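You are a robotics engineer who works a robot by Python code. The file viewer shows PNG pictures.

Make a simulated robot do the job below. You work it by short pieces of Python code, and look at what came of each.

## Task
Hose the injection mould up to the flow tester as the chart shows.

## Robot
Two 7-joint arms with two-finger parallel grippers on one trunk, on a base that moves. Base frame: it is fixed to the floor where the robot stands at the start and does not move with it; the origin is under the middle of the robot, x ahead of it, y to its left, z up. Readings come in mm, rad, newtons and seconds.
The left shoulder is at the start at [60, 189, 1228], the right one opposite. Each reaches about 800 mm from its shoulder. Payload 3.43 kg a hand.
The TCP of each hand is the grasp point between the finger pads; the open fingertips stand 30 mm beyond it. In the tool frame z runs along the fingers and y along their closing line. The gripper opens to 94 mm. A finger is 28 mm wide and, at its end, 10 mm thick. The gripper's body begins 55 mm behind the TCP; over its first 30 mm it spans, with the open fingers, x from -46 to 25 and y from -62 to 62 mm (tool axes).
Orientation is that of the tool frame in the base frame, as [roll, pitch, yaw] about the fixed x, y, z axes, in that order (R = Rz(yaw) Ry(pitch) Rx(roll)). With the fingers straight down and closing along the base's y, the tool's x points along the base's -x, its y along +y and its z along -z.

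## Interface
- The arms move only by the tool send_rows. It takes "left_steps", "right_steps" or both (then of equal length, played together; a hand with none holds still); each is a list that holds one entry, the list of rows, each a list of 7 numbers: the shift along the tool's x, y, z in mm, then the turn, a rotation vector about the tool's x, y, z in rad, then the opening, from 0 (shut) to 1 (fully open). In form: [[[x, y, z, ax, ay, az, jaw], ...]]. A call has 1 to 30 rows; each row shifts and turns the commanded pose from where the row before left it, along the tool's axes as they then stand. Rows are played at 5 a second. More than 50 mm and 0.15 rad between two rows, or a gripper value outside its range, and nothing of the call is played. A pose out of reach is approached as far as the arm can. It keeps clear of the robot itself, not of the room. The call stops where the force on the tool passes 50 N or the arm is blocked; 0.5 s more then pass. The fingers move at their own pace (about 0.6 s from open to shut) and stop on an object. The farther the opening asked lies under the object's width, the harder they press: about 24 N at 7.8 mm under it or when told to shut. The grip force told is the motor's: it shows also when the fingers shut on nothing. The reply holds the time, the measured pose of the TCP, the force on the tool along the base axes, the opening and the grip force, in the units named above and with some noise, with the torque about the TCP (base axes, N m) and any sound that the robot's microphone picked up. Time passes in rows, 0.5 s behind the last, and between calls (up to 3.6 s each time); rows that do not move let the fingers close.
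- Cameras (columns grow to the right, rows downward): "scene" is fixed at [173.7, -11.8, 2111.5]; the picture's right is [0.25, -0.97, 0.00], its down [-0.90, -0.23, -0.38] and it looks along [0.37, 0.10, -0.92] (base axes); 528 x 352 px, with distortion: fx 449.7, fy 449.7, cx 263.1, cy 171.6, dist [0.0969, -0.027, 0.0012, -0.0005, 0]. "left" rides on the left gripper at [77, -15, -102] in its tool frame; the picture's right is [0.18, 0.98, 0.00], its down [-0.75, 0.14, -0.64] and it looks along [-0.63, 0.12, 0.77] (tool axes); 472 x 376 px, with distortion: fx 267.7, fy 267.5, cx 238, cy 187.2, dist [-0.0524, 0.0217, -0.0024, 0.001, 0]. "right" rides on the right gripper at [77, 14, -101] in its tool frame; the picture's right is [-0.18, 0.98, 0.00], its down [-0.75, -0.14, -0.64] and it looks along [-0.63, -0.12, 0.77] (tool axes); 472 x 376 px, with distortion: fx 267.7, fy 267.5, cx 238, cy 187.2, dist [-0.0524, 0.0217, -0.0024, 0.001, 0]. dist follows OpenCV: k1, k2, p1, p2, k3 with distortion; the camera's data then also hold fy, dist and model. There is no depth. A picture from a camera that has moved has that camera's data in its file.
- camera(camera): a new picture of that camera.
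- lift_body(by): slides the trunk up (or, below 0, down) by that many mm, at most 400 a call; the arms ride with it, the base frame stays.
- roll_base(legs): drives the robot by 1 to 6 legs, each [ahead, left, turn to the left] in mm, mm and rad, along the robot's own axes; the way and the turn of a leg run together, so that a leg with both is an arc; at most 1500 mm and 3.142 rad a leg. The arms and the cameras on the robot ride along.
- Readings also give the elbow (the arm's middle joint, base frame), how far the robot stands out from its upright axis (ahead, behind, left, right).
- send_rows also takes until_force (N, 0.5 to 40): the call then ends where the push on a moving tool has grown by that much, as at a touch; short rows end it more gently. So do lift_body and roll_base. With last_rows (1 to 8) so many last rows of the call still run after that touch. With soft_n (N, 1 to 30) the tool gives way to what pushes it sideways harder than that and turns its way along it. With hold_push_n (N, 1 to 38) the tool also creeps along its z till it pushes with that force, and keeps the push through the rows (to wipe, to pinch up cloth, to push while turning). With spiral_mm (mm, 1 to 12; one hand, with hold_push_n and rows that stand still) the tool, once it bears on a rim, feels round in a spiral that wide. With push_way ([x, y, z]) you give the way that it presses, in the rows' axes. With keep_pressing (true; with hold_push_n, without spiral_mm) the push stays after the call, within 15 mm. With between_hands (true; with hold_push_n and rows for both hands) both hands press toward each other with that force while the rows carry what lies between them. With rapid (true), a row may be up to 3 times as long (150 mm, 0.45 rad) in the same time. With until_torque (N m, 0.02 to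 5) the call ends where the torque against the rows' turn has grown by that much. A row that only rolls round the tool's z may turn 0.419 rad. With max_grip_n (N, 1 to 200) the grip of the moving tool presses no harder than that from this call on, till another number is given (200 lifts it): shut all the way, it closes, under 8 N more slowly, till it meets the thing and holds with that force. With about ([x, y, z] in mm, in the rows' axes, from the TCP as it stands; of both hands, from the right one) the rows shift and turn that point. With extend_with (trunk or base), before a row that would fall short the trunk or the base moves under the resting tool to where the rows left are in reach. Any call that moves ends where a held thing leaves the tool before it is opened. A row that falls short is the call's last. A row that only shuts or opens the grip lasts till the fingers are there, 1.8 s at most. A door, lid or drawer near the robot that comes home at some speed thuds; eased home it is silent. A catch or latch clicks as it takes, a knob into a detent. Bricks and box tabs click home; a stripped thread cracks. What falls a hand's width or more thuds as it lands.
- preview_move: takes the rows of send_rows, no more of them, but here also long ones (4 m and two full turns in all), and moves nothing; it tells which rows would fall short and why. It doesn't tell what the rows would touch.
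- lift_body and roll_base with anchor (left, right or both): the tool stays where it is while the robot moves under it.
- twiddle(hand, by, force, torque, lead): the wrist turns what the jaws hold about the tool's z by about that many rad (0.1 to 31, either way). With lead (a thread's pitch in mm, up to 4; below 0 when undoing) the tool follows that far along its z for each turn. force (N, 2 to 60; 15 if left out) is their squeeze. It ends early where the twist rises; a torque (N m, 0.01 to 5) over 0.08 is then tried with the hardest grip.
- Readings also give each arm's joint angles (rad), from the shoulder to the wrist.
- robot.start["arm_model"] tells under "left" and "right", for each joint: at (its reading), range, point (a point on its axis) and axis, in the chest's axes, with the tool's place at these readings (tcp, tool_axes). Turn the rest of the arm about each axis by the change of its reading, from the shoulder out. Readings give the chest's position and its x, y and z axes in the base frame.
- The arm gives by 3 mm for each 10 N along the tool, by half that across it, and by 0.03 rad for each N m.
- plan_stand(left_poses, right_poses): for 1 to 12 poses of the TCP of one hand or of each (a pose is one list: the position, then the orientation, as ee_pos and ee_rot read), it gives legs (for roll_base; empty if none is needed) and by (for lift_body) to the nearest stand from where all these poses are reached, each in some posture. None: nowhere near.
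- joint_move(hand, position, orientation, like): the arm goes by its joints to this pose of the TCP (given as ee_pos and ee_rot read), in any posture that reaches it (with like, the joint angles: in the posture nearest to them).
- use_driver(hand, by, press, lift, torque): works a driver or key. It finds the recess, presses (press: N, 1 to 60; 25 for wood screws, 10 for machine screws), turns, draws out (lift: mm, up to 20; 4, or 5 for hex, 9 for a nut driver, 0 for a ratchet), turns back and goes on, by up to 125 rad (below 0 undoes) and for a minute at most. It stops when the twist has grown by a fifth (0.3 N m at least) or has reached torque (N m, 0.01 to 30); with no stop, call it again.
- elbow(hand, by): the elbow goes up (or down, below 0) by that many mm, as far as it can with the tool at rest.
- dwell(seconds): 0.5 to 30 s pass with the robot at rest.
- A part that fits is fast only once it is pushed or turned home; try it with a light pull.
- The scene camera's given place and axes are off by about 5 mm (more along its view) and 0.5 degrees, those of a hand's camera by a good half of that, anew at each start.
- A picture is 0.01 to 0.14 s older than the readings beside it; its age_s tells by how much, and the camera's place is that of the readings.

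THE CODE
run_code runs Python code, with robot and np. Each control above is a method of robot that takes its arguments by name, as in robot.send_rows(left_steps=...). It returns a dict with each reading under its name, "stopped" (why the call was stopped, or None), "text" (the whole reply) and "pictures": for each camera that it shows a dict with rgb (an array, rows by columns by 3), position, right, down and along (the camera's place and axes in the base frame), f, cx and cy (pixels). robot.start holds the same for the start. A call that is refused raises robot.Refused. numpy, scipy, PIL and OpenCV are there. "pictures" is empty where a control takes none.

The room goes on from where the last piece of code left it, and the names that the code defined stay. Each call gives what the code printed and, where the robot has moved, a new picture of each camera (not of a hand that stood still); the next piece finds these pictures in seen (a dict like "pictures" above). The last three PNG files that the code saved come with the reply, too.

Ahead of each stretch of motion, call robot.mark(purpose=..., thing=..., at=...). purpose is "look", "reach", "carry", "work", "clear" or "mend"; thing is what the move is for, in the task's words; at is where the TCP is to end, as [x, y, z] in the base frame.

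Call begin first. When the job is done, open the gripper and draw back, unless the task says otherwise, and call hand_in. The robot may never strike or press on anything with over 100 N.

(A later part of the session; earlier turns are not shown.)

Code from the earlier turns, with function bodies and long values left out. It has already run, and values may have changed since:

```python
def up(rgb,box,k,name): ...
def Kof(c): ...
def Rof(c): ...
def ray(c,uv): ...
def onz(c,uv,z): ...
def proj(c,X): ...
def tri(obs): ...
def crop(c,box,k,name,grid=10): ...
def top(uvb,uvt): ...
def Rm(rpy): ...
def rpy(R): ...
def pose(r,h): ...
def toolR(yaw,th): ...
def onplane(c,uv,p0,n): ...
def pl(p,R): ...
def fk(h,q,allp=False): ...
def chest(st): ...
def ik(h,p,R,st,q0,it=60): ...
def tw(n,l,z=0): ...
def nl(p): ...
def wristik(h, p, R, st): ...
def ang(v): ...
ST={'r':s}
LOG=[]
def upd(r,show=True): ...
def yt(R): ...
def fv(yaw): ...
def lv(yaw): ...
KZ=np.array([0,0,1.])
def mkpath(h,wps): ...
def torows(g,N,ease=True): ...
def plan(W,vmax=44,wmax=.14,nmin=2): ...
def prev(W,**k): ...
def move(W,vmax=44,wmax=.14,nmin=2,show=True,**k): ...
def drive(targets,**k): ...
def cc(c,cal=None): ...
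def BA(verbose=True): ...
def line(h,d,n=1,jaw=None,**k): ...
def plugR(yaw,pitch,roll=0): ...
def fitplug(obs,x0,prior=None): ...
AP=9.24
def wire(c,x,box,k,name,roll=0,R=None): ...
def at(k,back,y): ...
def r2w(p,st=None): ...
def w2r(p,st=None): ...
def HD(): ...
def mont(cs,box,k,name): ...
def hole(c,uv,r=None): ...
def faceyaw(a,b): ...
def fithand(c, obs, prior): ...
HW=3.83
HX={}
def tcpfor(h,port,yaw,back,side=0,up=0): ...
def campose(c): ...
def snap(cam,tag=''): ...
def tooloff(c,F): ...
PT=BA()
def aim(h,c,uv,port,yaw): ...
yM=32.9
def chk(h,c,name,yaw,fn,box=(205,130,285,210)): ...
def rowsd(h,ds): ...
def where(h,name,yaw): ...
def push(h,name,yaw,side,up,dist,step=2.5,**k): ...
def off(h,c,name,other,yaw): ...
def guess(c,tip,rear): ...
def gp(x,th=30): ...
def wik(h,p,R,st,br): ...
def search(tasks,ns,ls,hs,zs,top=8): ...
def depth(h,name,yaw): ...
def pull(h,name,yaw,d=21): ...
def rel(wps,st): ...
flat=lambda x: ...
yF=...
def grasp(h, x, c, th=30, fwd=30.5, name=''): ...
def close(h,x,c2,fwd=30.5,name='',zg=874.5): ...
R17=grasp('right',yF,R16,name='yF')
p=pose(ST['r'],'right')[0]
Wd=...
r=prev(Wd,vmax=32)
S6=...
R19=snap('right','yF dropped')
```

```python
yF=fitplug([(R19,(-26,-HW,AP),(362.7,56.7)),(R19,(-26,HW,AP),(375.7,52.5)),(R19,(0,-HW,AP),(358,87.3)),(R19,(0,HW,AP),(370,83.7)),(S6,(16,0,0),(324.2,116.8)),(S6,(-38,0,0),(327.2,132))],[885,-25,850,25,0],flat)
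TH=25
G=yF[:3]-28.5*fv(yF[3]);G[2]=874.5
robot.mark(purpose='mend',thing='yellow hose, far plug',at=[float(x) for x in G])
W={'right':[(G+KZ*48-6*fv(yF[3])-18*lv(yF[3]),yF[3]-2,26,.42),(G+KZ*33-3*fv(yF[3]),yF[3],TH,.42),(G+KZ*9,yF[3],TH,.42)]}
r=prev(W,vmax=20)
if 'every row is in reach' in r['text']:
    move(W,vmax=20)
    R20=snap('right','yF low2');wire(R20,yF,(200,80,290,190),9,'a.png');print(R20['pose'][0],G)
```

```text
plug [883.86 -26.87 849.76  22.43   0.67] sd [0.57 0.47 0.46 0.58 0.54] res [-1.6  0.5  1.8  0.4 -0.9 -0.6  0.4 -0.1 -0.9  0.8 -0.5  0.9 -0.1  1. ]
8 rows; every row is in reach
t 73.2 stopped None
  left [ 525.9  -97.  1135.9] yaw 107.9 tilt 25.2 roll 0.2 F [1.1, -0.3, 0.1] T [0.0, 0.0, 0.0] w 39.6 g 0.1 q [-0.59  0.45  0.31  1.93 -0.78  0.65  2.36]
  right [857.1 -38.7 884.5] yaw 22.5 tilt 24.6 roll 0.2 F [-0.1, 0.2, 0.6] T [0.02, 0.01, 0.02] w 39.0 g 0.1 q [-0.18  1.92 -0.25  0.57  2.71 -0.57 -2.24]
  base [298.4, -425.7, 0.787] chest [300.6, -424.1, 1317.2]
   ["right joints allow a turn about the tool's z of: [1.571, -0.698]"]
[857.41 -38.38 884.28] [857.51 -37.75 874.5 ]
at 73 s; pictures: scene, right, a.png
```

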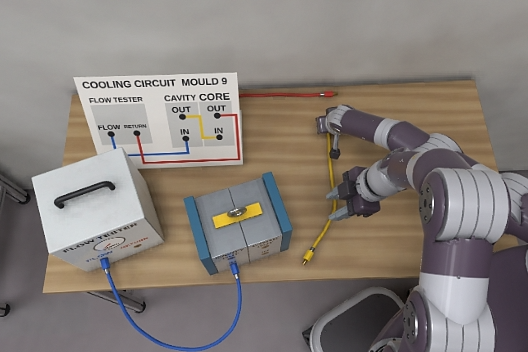

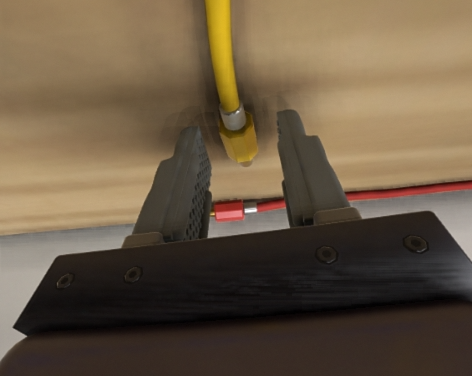

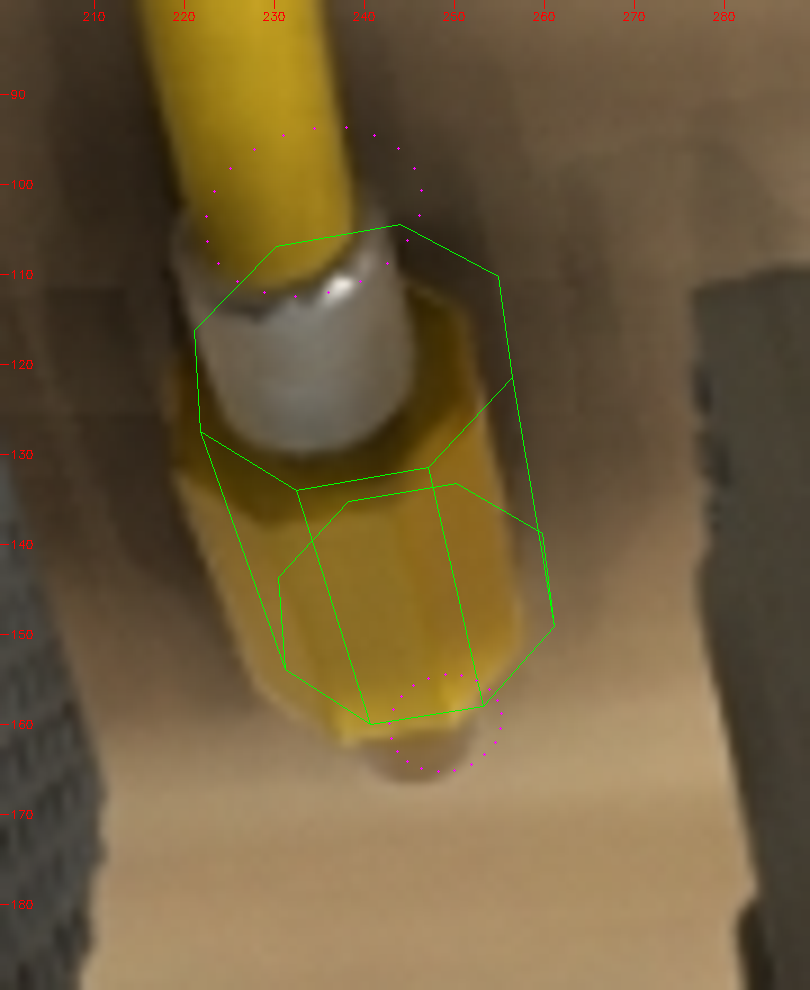

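```python
def top4(c,a,b,f1,f2): return [(c,q,uv) for q,uv in zip([(-26,-HW,AP),(-26,HW,AP),(0,-HW,AP),(0,HW,AP)],[a,b,f1,f2]) if uv is not None]
yF=fitplug(top4(R20,(229,138),(243,135),(237.7,162.3),(250,160)),yF,flat)
def close(h,x,c2,fwd=28.5,name='',zg=872.0):
    p=(pose(ST['r'],h)[0]);G=x[:3]-fwd*fv(x[3]);d=G-c2['pose'][0];d[2]=zg-(p[2]+c2['pose'][0][2])/2;print('last step',d)
    dz=d[2];ds=[np.r_[d[:2]/2,dz*.3]]*2+[np.r_[0,0,dz*.4/3]]*3
    r=upd(robot.send_rows(**{h+'_steps':[rowsd(h,ds)]},until_force=3),False);print(r['stopped'],r[h+'_ee_pos'],r[h+'_ft_force'])
    r=line(h,(0,0,0),n=2,jaw=0.0);c3=snap(h,name+' held');crop(c3,(215,105,275,185),12,'b.png');return c3
R21=close('right',yF,R20,name='yF2')
```

```text
plug [886.48 -28.1  849.7   23.03  -0.21] sd [0.81 0.32 0.48 0.62 0.55] res [-0.5 -0.6  0.3  0.3  0.  -0.1  0.2  0.5 -0.2 -0.3]
last step [  2.84  -0.87 -12.39]
stopped in row 2 (right hand): the arm was blocked (arm near the robot's body); the commanded pose is now the measured one [856.8, -38.7, 884.7] [-0.4, 0.3, -0.6]
t 75.2 stopped None
  left [ 525.8  -97.  1135.9] yaw 107.9 tilt 25.2 roll 0.2 F [0.4, 0.5, -0.4] T [0.01, 0.0, 0.03] w 39.6 g 0.1 q [-0.59  0.46  0.32  1.93 -0.78  0.65  2.37]
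  right [857.4 -38.6 884.7] yaw 22.5 tilt 24.7 roll 0.2 F [0.5, -0.9, 1.1] T [-0.01, 0.02, 0.01] w 0.0 g 18.7 q [-0.18  1.99 -0.3   0.52  2.73 -0.6  -2.26]
  base [298.4, -425.7, 0.787] chest [300.9, -424.5, 1321.0]
   ["right joints allow a turn about the tool's z of: [0.873, -0.698]", 'stops so far: 1']
at 75 s; pictures: scene, right, b.png
```

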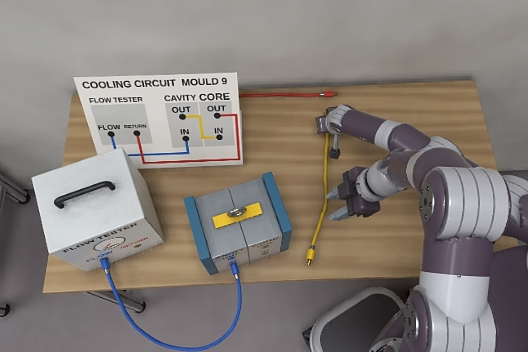

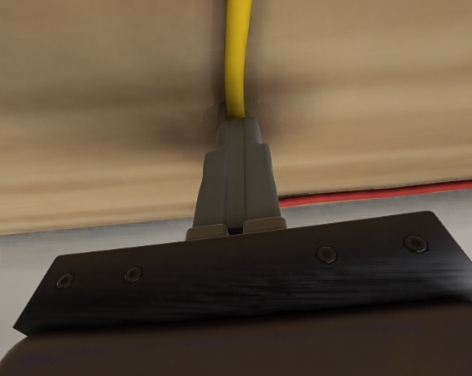

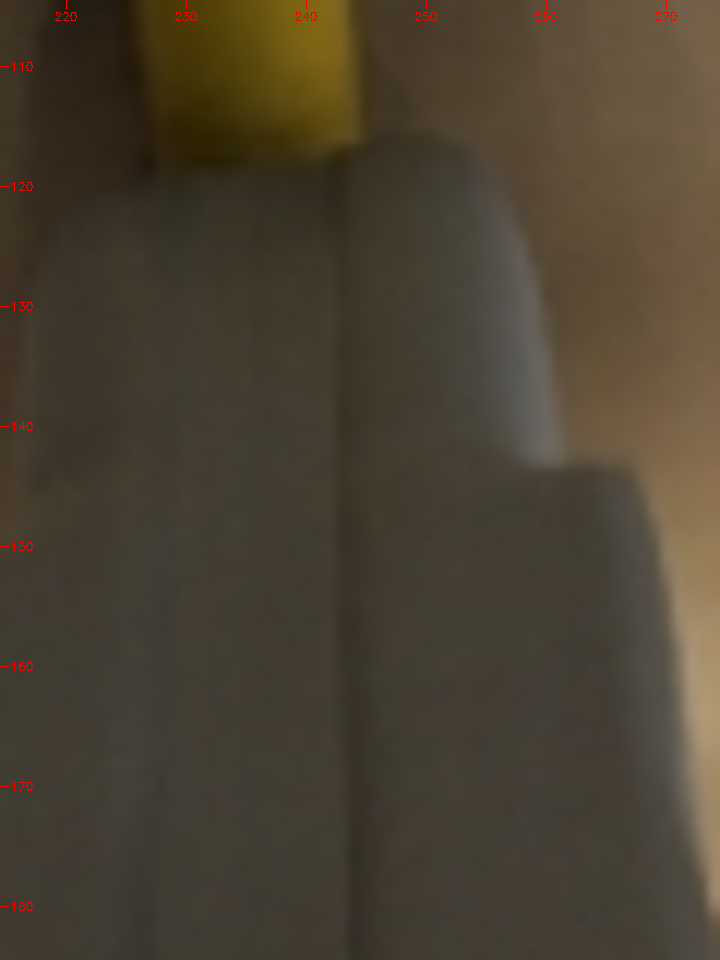

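```python
S7=snap('scene','after miss');mont([S6,S7],(290,100,380,280),6,'a.png')
p=pose(ST['r'],'right')[0]
print(wik('right',[870,-30,874],toolR(23,25),(298.4,-425.7,45,1320),-1),wik('right',[870,-30,874],toolR(23,25),(298.4,-425.7,45,1250),-1))
b=tw(215,-495);print(wik('right',[880,-30,874],toolR(23,25),(b[0],b[1],45,1320),-1))
```

```text
[ -9.    -0.18  -0.31   2.27   0.34   2.67  -0.52  -2.2  553.69] [  0.13  -0.18   1.77  -0.25   0.7    2.73  -0.59  -2.27 553.69]
[  0.32  -0.23   1.8   -0.14   0.74   2.54  -0.45  -2.03 517.93]
at 75 s; pictures: a.png
```

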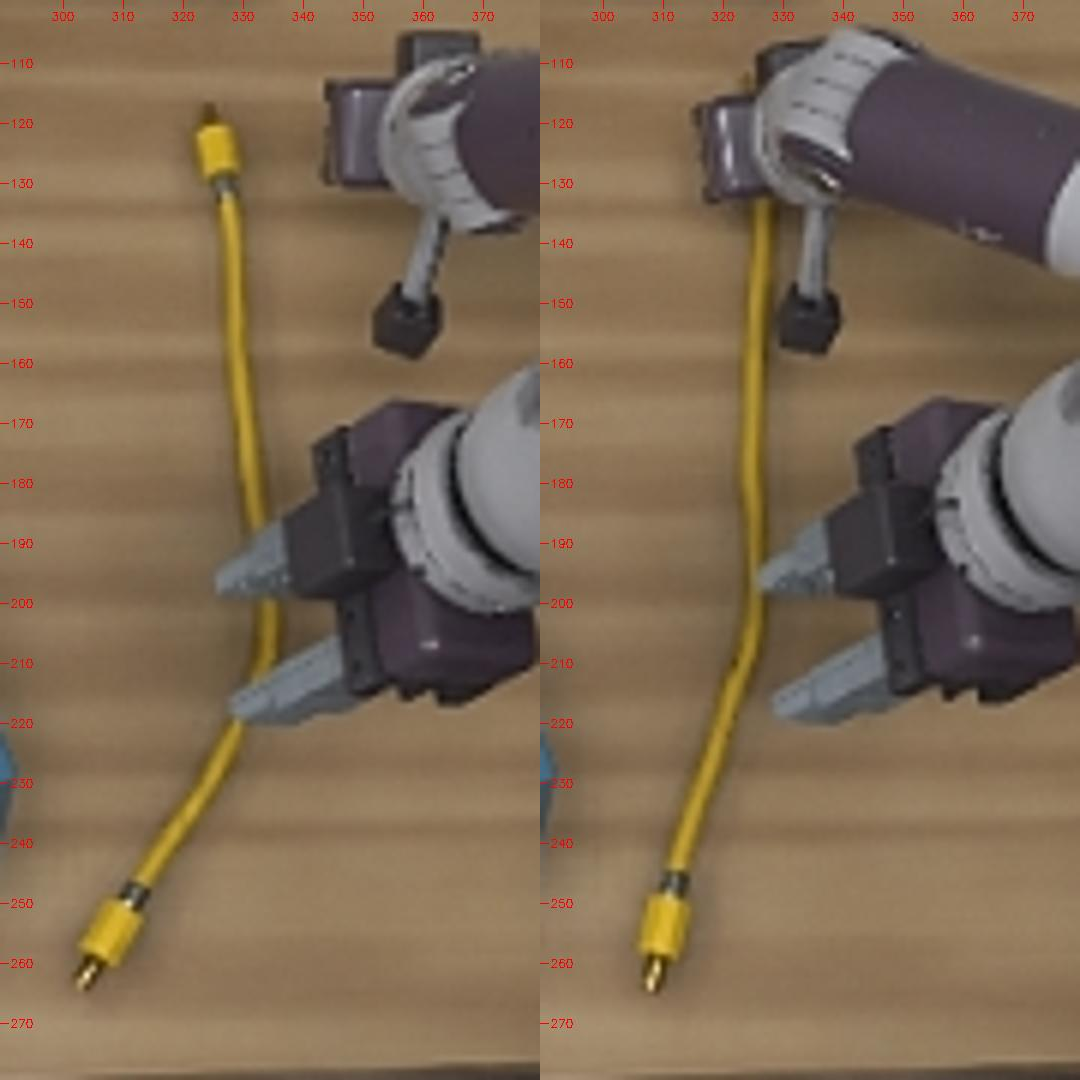

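```python
robot.mark(purpose='mend',thing='yellow hose, far plug',at=[872.,-32.,874.])
r=move({'right':[(p+KZ*12,22.5,24.7,.2),(p+KZ*40-3*fv(22),20,25,.42)]},vmax=14,show=False);print(r['stopped'],r['right_ee_pos'])
b=tw(235,-492)
drive([(b[0],b[1],45)],anchor='right')
R22=snap('right','yF hover3');crop(R22,(195,50,295,170),9,'a.png')
```

```text
None [854.1, -39.7, 923.9]
legs [[66.5, -32.77, -0.0]]
t 78.3 stopped None
  left [ 598.6  -73.1 1135.3] yaw 107.8 tilt 25.3 roll 0.1 F [0.5, -0.7, -0.1] T [0.01, 0.01, 0.0] w 39.6 g 0.1 q [-0.59  0.46  0.32  1.93 -0.78  0.65  2.37]
  right [854.2 -38.3 924.8] yaw 20.0 tilt 25.3 roll 0.0 F [-0.1, -0.3, 0.4] T [0.02, 0.01, -0.02] w 38.9 g 0.1 q [-0.3   1.6  -0.34  1.4   2.04 -0.32 -1.38]
  base [370.5, -400.3, 0.79] chest [372.4, -400.0, 1319.1]
   ['stops so far: 1']
at 78 s; pictures: scene, right, left, a.png
```

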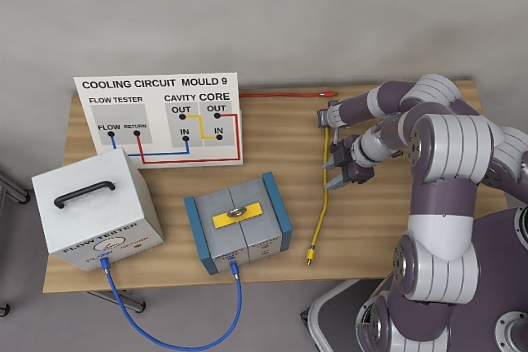

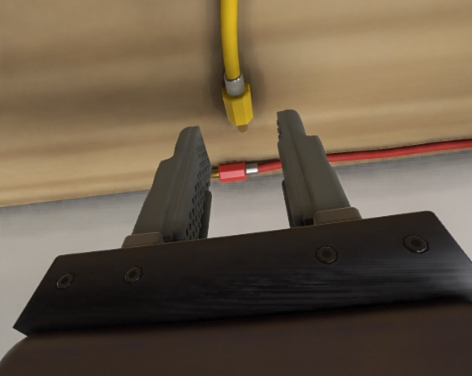

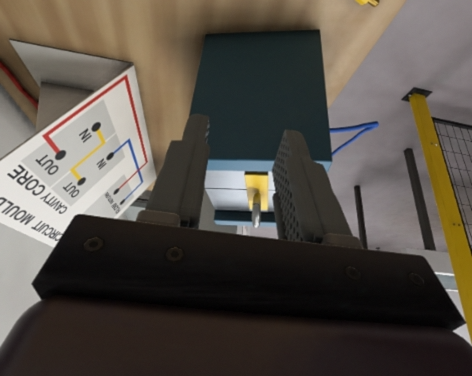

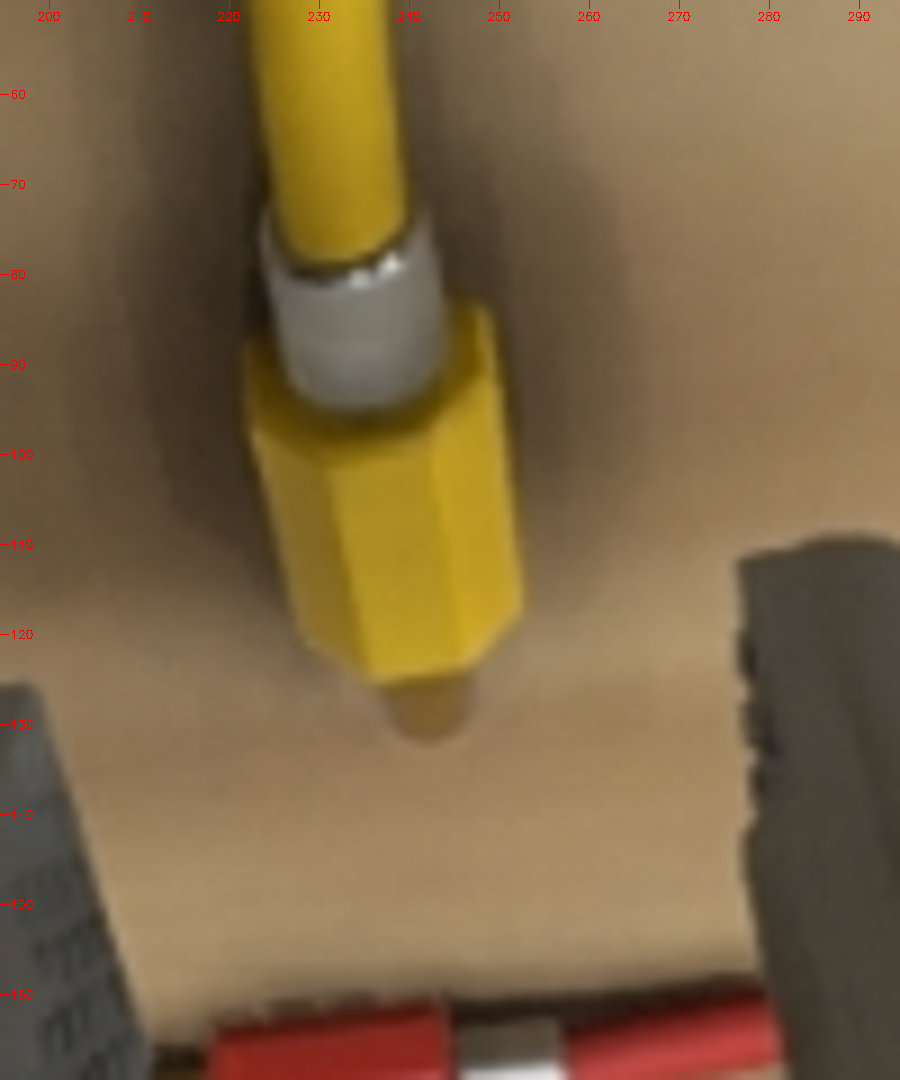

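```python
yF=fitplug(top4(R22,(231,101.5),(242.5,99),(236,125.3),(246.3,123.7)),[897,-25,850,18,0],flat)
G=yF[:3]-28.5*fv(yF[3]);G[2]=874.5
r=prev({'right':[(G+KZ*25,yF[3],TH,.42),(G-KZ*6+4*fv(yF[3]),yF[3],TH,.42)]},vmax=10)
if 'every row is in reach' in r['text']:
    move({'right':[(G+KZ*27-3*fv(yF[3]),yF[3],TH,.42),(G+KZ*9,yF[3],TH,.42)]},vmax=18)
    R23=snap('right','yF low3');wire(R23,yF,(200,80,290,190),9,'a.png');print(R23['pose'][0],G)
```

```text
plug [901.5  -23.82 849.71  17.56  -0.37] sd [0.68 0.3  0.49 0.75 0.59] res [-0.3 -1.1  0.1  0.4  0.1  0.3  0.2  0.6 -0.2 -0.5]
9 rows; every row is in reach
t 79.8 stopped None
  left [ 598.4  -72.7 1135.2] yaw 107.8 tilt 25.3 roll 0.2 F [-0.7, 0.2, -0.1] T [-0.02, 0.0, 0.01] w 39.6 g 0.0 q [-0.59  0.46  0.32  1.93 -0.78  0.65  2.37]
  right [876.3 -32.9 884.4] yaw 17.7 tilt 25.1 roll -0.1 F [0.2, 0.6, -0.1] T [-0.02, 0.02, 0.01] w 38.9 g 0.1 q [-0.27  1.76 -0.31  1.09  2.29 -0.39 -1.64]
  base [370.2, -400.3, 0.79] chest [371.5, -399.9, 1320.9]
   ["right joints allow a turn about the tool's z of: [4.712, -1.222]", 'stops so far: 1']
[876.66 -31.92 882.96] [874.33 -32.42 874.5 ]
at 80 s; pictures: scene, right, a.png
```

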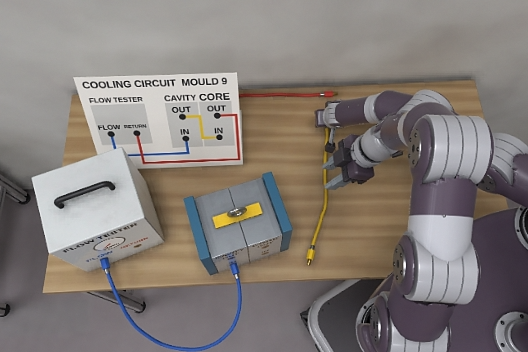

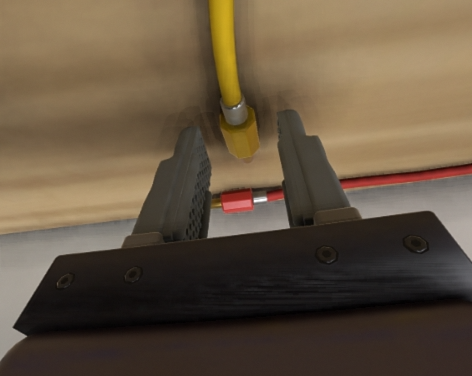

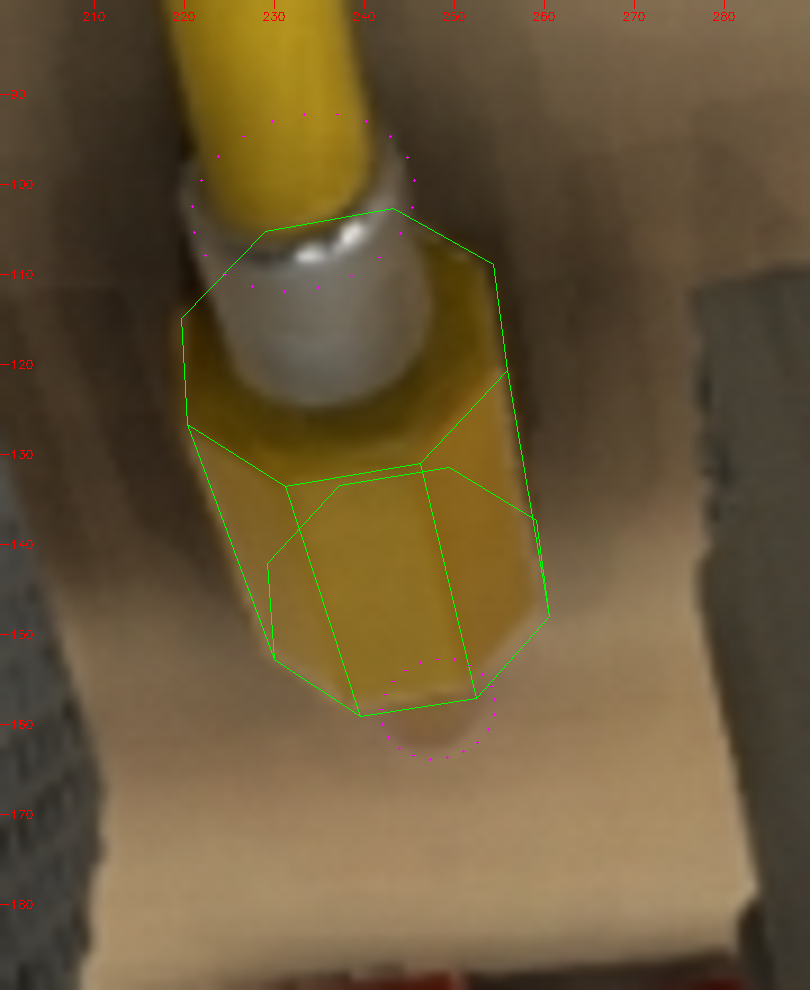

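```python
yF=fitplug(top4(R23,(230.5,132.3),(245.5,129.6),(239,158.2),(251.7,156)),yF,flat)
def close(h,x,c2,fwd=28.5,name='',zg=872.0):
    p=(pose(ST['r'],h)[0]);G=x[:3]-fwd*fv(x[3]);d=G-c2['pose'][0];d[2]=zg-(p[2]+c2['pose'][0][2])/2;print('last step',d)
    dz=d[2];ds=[np.r_[d[:2]/2,dz*.3]]*2+[np.r_[0,0,dz*.4/3]]*3
    r=upd(robot.send_rows(**{h+'_steps':[rowsd(h,ds)]},until_force=3),False);print(r['stopped'],r[h+'_ee_pos'],r[h+'_ft_force'])
    if r[h+'_ee_pos'][2]>877 or (r['stopped'] and 'force' not in r['stopped']):
        print('NOT DOWN: fingers stay open');return None
    r=line(h,(0,0,0),n=2,jaw=0.0);c3=snap(h,name+' held');crop(c3,(215,105,275,185),12,'b.png');return c3
R24=close('right',yF,R23,name='yF3')
```

```text
plug [900.49 -24.36 849.71  17.57  -0.22] sd [0.81 0.27 0.48 0.59 0.54] res [-0.2 -0.3  0.1  0.  -0.1 -0.   0.3  0.4 -0.2 -0.3]
last step [ -3.35  -1.04 -11.68]
None [871.8, -34.3, 874.3] [0.8, 0.2, 1.7]
t 81.8 stopped None
  left [ 598.3  -72.7 1135.2] yaw 107.8 tilt 25.3 roll 0.2 F [0.5, 0.6, 0.2] T [0.0, 0.01, -0.01] w 39.6 g 0.2 q [-0.59  0.46  0.32  1.93 -0.78  0.65  2.37]
  right [872.6 -33.9 873.4] yaw 17.7 tilt 25.1 roll -0.1 F [0.0, 0.7, 1.4] T [0.02, -0.05, 0.01] w 17.7 g 23.7 q [-0.28  1.79 -0.3   1.06  2.28 -0.39 -1.62]
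  base [370.2, -400.3, 0.79] chest [371.4, -399.9, 1321.0]
   ["right joints allow a turn about the tool's z of: [2.443, -1.396]", 'stops so far: 1']
at 82 s; pictures: scene, right, b.png
```

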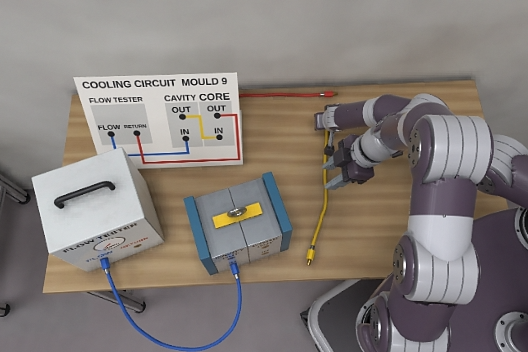

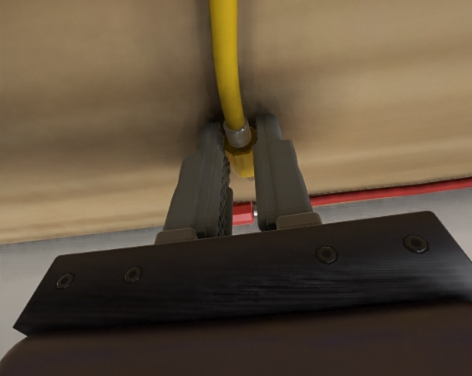

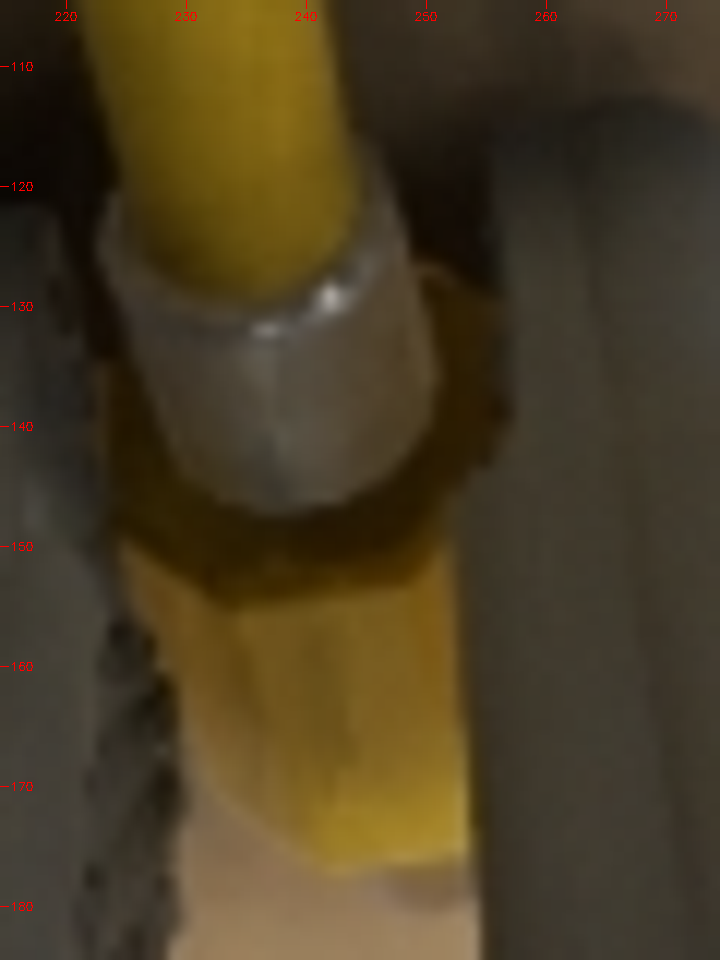

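```python
HX['right'],fr=fithand(R24,[((-26,-HW,AP),(233.5,155.3)),((-26,HW,AP),(248.3,153)),((0,-HW,AP),(241,177.3))],lambda x:[(x[0]-28.8)/1,(x[1]+23.2)/.8])
st=(370.2,-400.3,45.2,1320)
for X,y in [((545,-200,874),125),((530,-200,874),118),((560,-190,874),132)]:
    print(X,y,wik('left',X,toolR(y,25),st,1),wik('left',X,toolR(y,25),(298,-426,45,1320),1))
p=pose(ST['r'],'right')[0]
Wd={'right':[(p+KZ*18+[3,-14,0],15,25,0),((895,-200,915),-10,25,0),((865,-380,922),-35,25,0),((780,-540,925),-57,25,0)],
    'left':[(np.array([590,-150,1100]),115,25,.42),(np.array([575,-240,1000]),122,25,.42)]}
prev(Wd,vmax=26)
prev({'right':Wd['right'],'left':Wd['left']+[((545,-200,874),127,25,.42)]},vmax=26)
```

```text
in hand [ 29.85 -22.28  26.25  -0.31  -0.47] sd [0.77 0.52 0.69 0.23 0.53] res [-0.6 -0.2  0.4 -0.3  0.3  0.2  1.   1.2 -0.4 -0.3]
(545, -200, 874) 125 [  0.19  -0.93   0.76   1.47   0.65  -0.54   0.65   2.81 319.44] [  0.26  -0.83   1.03   0.99   0.78  -0.54   0.7    2.71 388.38]
(530, -200, 874) 118 [  0.38  -0.96   1.46  -0.07   1.96  -1.39   0.35  -2.62 296.56] [  0.3   -0.85   0.93   1.17   0.72  -0.62   0.66   2.69 364.73]
(560, -190, 874) 132 [  0.19  -0.87   0.83   1.37   0.63  -0.47   0.69   2.81 340.75] [  0.24  -0.79   1.16   0.72   0.91  -0.5    0.72   2.75 411.2 ]
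25 rows; every row is in reach
25 rows; every row is in reach
at 82 s; pictures: scene
```

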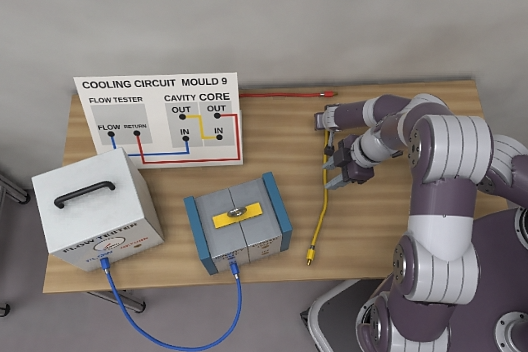

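```python
robot.mark(purpose='carry',thing='yellow hose',at=[780.,-540.,925.])
move(Wd,vmax=26)
L16=snap('left','yN hover');S6=snap('scene','yN hover');R25=snap('right','y dragged');crop(L16,(140,0,340,160),6,'a.png');crop(S6,(280,160,400,280),8,'b.png');mont([R24,R25],(215,105,275,185),8,'c.png')
```

```text
t 87.9 stopped None
  left [ 574.5 -239.2 1000.9] yaw 121.7 tilt 25.2 roll -0.2 F [0.2, 0.4, -0.3] T [-0.01, -0.02, 0.03] w 39.6 g 0.1 q [-1.04  0.78  0.49  1.71 -0.58  0.56  2.94]
  right [ 779.1 -539.3  924.7] yaw -56.8 tilt 24.9 roll -0.0 F [0.8, 0.2, 0.8] T [0.04, 0.0, -0.02] w 17.7 g 23.8 q [ 0.65  1.24  0.23  2.27  0.52 -0.87  0.74]
  base [370.3, -400.3, 0.79] chest [371.6, -402.9, 1321.4]
   ["left joints allow a turn about the tool's z of: [5.934, 0.0]", "right joints allow a turn about the tool's z of: [2.269, -3.665]", 'stops so far: 1']
at 88 s; pictures: scene, right, left, a.png, b.png, c.png
```

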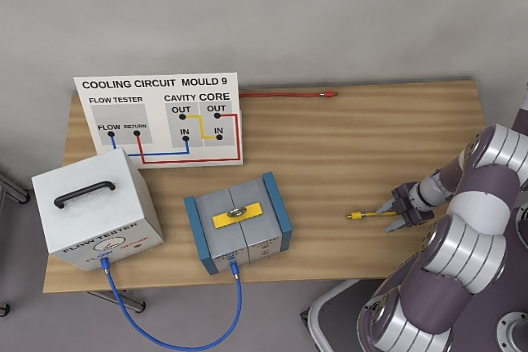

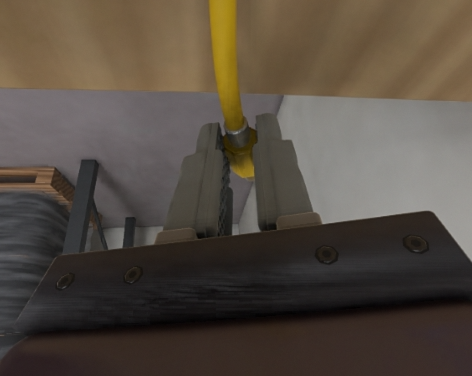

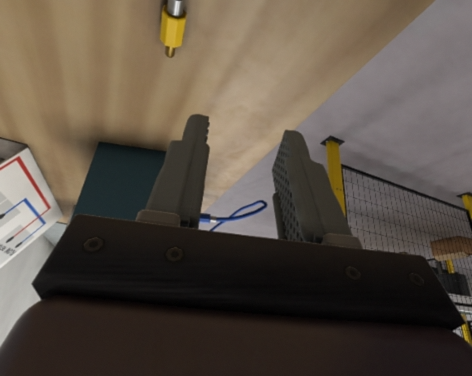

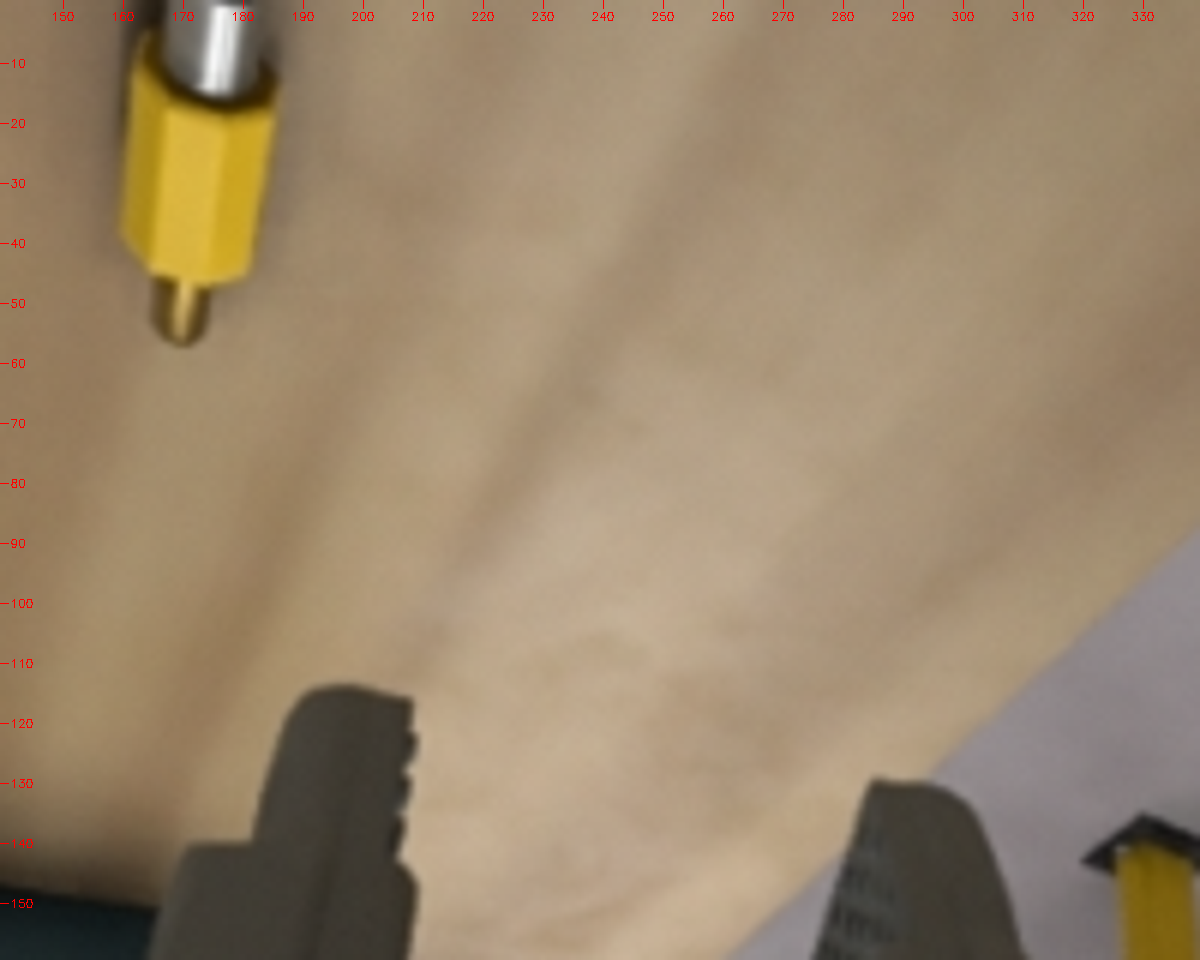

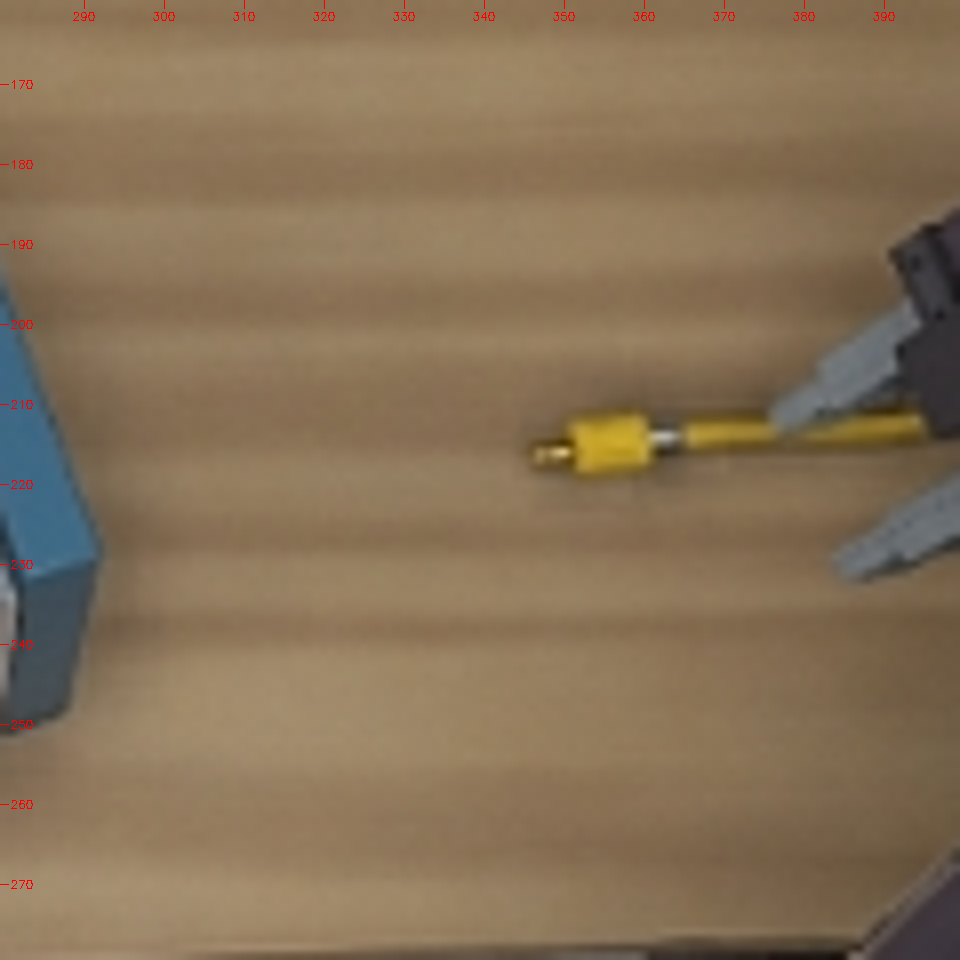

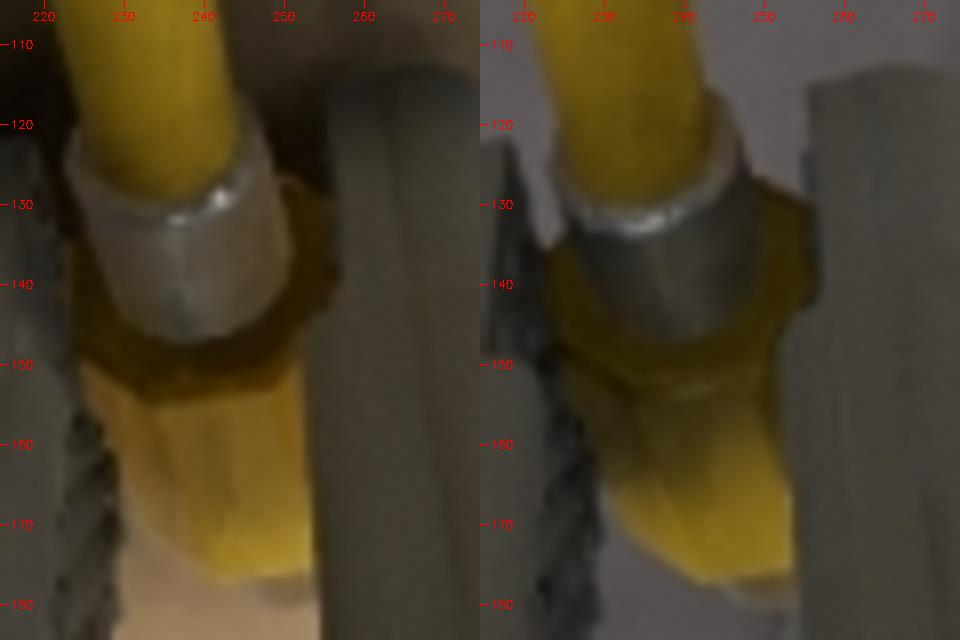

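```python
yN=fitplug(top4(L16,(167.3,16.7),(177,19),(164.7,45.3),(173.7,47.3))+[(S6,(16,0,0),(345.7,216.3)),(S6,(0,0,0),(351.2,215.6)),(S6,(-26,0,0),(360.6,214.5)),(S6,(-38,0,0),(365.2,214))],[610,-175,850,112,0],flat)
wire(L16,yN,(145,0,205,70),12,'a.png')
G=yN[:3]-28.5*fv(yN[3]);G[2]=874.5
r=prev({'left':[(G+KZ*40-6*fv(yN[3]),yN[3],TH,.42),(G-KZ*6+3*fv(yN[3]),yN[3],TH,.42)]},vmax=25)
```

```text
plug [ 602.73 -163.28  849.54  113.62    0.4 ] sd [0.27 0.42 0.43 0.78 0.61] res [-0.4 -0.6 -0.   1.4  0.  -0.9 -0.   0.6  1.3  0.6  1.2  0.4  0.3 -0.  -0.6 -0.2 -0.5  0.6]
9 rows; every row is in reach
at 88 s; pictures: scene, a.png
```

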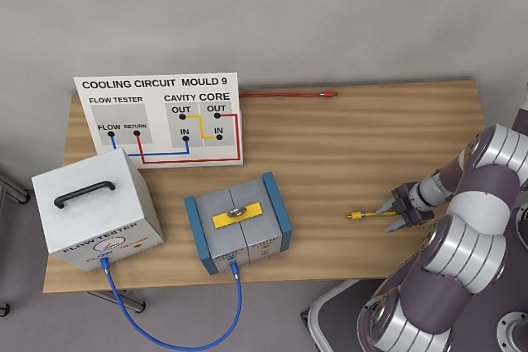

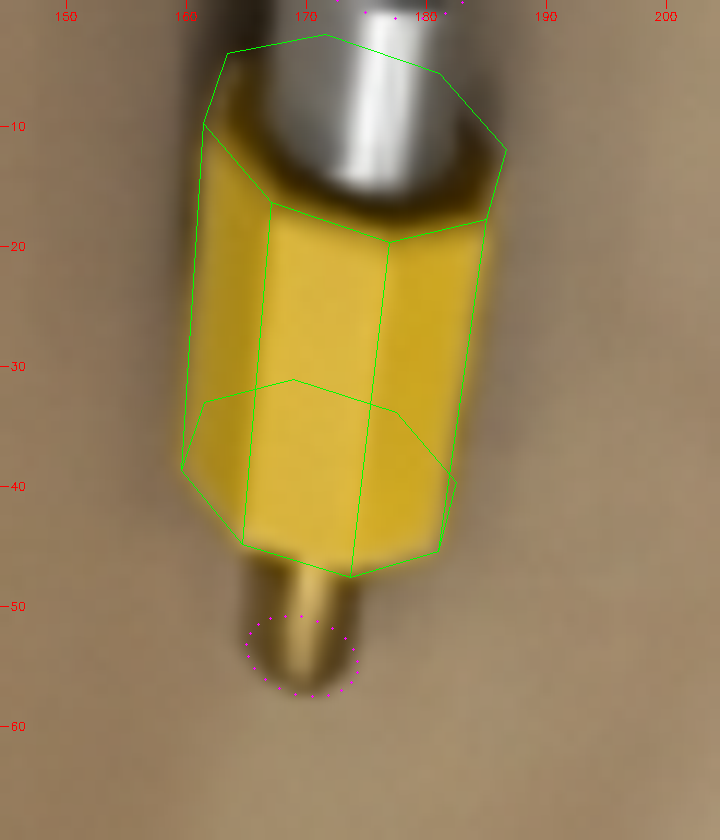

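```python
robot.mark(purpose='reach',thing='yellow hose, near plug',at=[float(x) for x in G])
move({'left':[(G+KZ*45-6*fv(yN[3]),yN[3],TH,.42),(G+KZ*10,yN[3],TH,.42)]},vmax=28)
L17=snap('left','yN low');wire(L17,yN,(200,80,290,190),9,'a.png');print(L17['pose'][0],G)
```

```text
t 89.7 stopped None
  left [ 614.6 -189.4  882.5] yaw 114.1 tilt 25.1 roll 0.1 F [0.0, 0.0, 0.4] T [-0.02, -0.03, 0.0] w 39.6 g 0.1 q [-0.9   1.17  0.51  1.32 -0.82  0.52  2.9 ]
  right [ 779.1 -539.2  924.7] yaw -56.8 tilt 24.9 roll -0.0 F [0.1, -0.4, -1.3] T [0.0, 0.01, 0.01] w 17.7 g 24.3 q [ 0.65  1.24  0.23  2.27  0.52 -0.87  0.74]
  base [370.2, -400.3, 0.79] chest [371.9, -402.6, 1321.4]
   ["left joints allow a turn about the tool's z of: [5.934, -0.175]", 'stops so far: 1']
[ 613.56 -190.06  882.13] [ 614.15 -189.39  874.5 ]
at 90 s; pictures: scene, left, a.png
```

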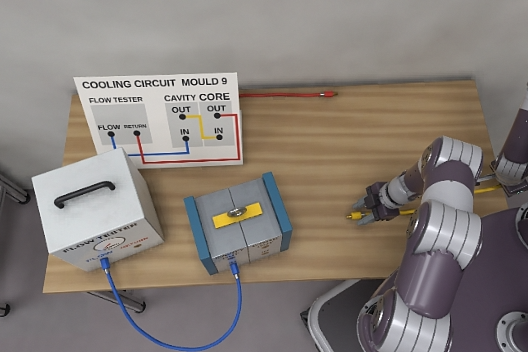

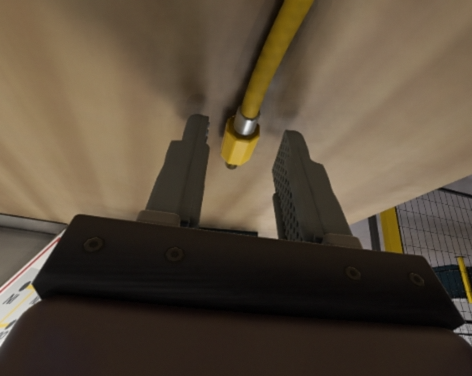

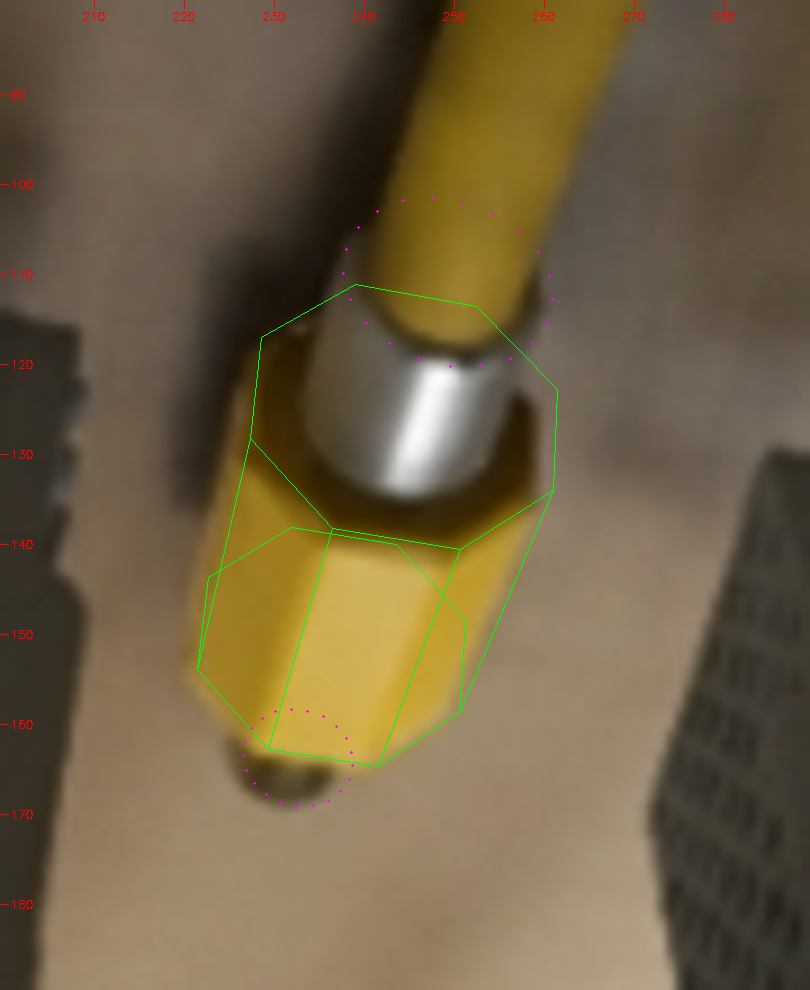

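```python
yN=fitplug(top4(L17,(235.3,139.6),(249.5,142.3),(228.3,163.2),(240.7,165.3)),yN,flat)
L18=close('left',yN,L17,name='yN',zg=872.5)
```

```text
plug [ 602.94 -162.54  849.74  113.53   -0.35] sd [0.48 0.77 0.48 0.63 0.54] res [ 0.1  0.1  0.  -0.6  0.1  0.5 -0.3  0.1 -0.1 -0.5]
last step [ 0.76  1.39 -9.81]
None [614.2, -189.1, 874.2] [0.7, 0.1, -0.1]
t 91.8 stopped None
  left [ 614.6 -189.3  874.4] yaw 114.1 tilt 25.0 roll 0.2 F [-0.4, -0.7, 0.0] T [0.04, 0.01, 0.02] w 17.6 g 23.8 q [-0.9   1.2   0.51  1.3  -0.82  0.52  2.89]
  right [ 779.2 -539.2  924.7] yaw -56.8 tilt 24.9 roll -0.0 F [-0.1, -0.2, -0.5] T [0.0, -0.02, 0.01] w 17.7 g 24.4 q [ 0.65  1.24  0.23  2.27  0.52 -0.87  0.74]
  base [370.2, -400.3, 0.79] chest [371.9, -402.7, 1321.4]
   ["left joints allow a turn about the tool's z of: [5.934, -0.175]", 'stops so far: 1']
at 92 s; pictures: scene, left, b.png
```

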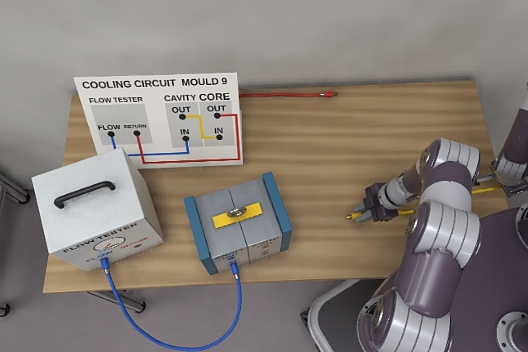

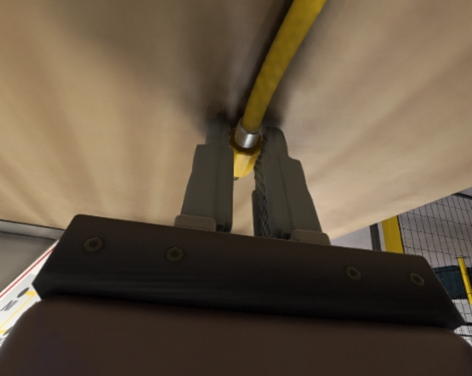

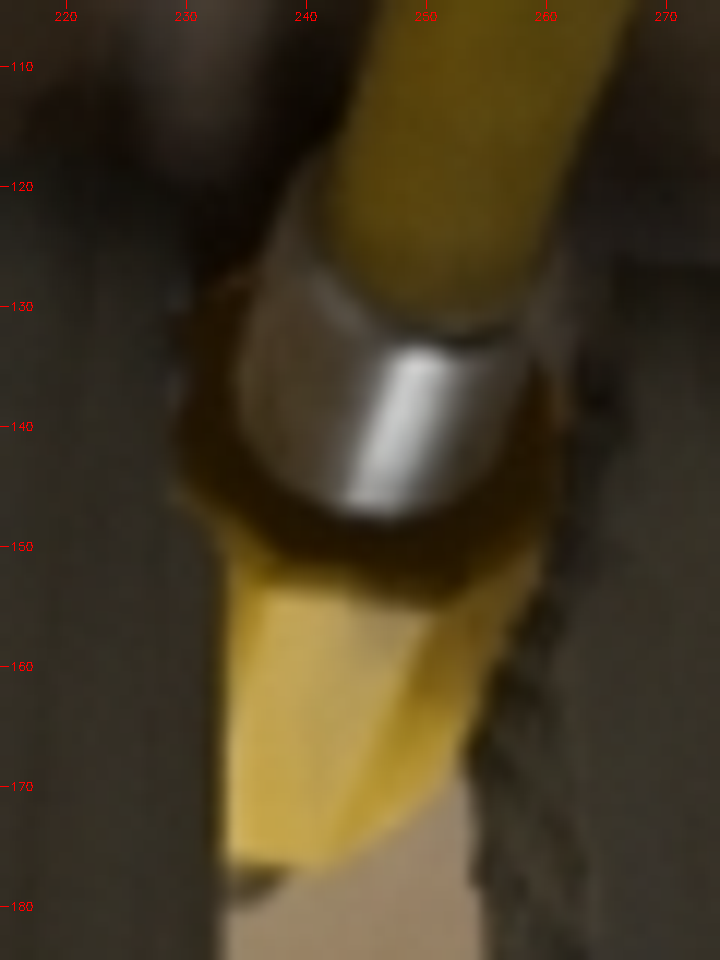

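```python
HX['left'],fr=fithand(L18,[((-26,-HW,AP),(236.5,153)),((-26,HW,AP),(250.6,155.4)),((0,HW,AP),(241.7,177.2))],lambda x:[(x[0]-29.0)/1,(x[1]+24)/.8,(x[2]-25)/1.])
HX['right'],fr=fithand(R24,[((-26,-HW,AP),(233.5,155.3)),((-26,HW,AP),(248.3,153)),((0,-HW,AP),(241,177.3))],lambda x:[(x[0]-29.2)/1,(x[1]+23.2)/.8,(x[2]-25.1)/1.])
hd=HD();pL=pose(ST['r'],'left')[0];pR=pose(ST['r'],'right')[0];print(w2r(pL),w2r(pR))
stM=(-45,-150,np.radians(31))
Wc={'left':[(pL+[8,-12,40],110,25,0),(r2w((375,20,990)),hd+38,23,0),(r2w((410,85,1050)),hd+6,24,0)],
    'right':[(pR+[-5,25,15],-52,25,0),(r2w((340,-285,1000)),hd-55,23,0),(r2w((410,-125,1050)),hd,24,0)]}
rows=plan(Wc,30,.12);N=len(rows['left']);gl,gr=mkpath('left',Wc['left']),mkpath('right',Wc['right'])
print([int(np.linalg.norm(gl(t)[0]-gr(t)[0])) for t in np.linspace(0,1,15)])
prev(Wc,vmax=30,wmax=.12)
Wi={'left':[(tcpfor('left',PT['cavOUT'],yM,65,85,30),yM+3,25,0),(tcpfor('left',PT['cavOUT'],yM,45,85,30),yM+3,25,0)],'right':[(tcpfor('right',PT['coreIN'],yM,65,8),yM,25.5,0),(tcpfor('right',PT['coreIN'],yM,-15,0),yM,25.5,0)]}
prev({h:Wc[h]+rel(Wi[h],stM) for h in Wc})
print([w2r(Wi[h][0][0],stM) for h in Wi])
```

```text
in hand [ 29.4  -23.97  25.36  -0.31  -0.24] sd [0.76 0.51 0.59 0.24 0.55] res [-0.5 -0.   0.6 -0.2  0.1  0.3  0.4  0.   0.4 -0.4 -0.2]
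in hand [ 30.13 -22.57  25.85  -0.36  -0.47] sd [0.76 0.5  0.57 0.23 0.53] res [-0.6 -0.3  0.4 -0.4  0.3  0.6  0.9  0.8  0.8 -0.5 -0.3]
[321.9 -25.1 874.4] [ 189.2 -388.3  924.7]
[389, 344, 317, 305, 301, 301, 300, 295, 285, 275, 264, 252, 239, 225, 209]
18 rows; every row is in reach
28 rows; every row is in reach
[array([ 410.24,  101.68, 1018.23]), array([414.13, -66.36, 912.1 ])]
at 92 s; pictures: scene
```

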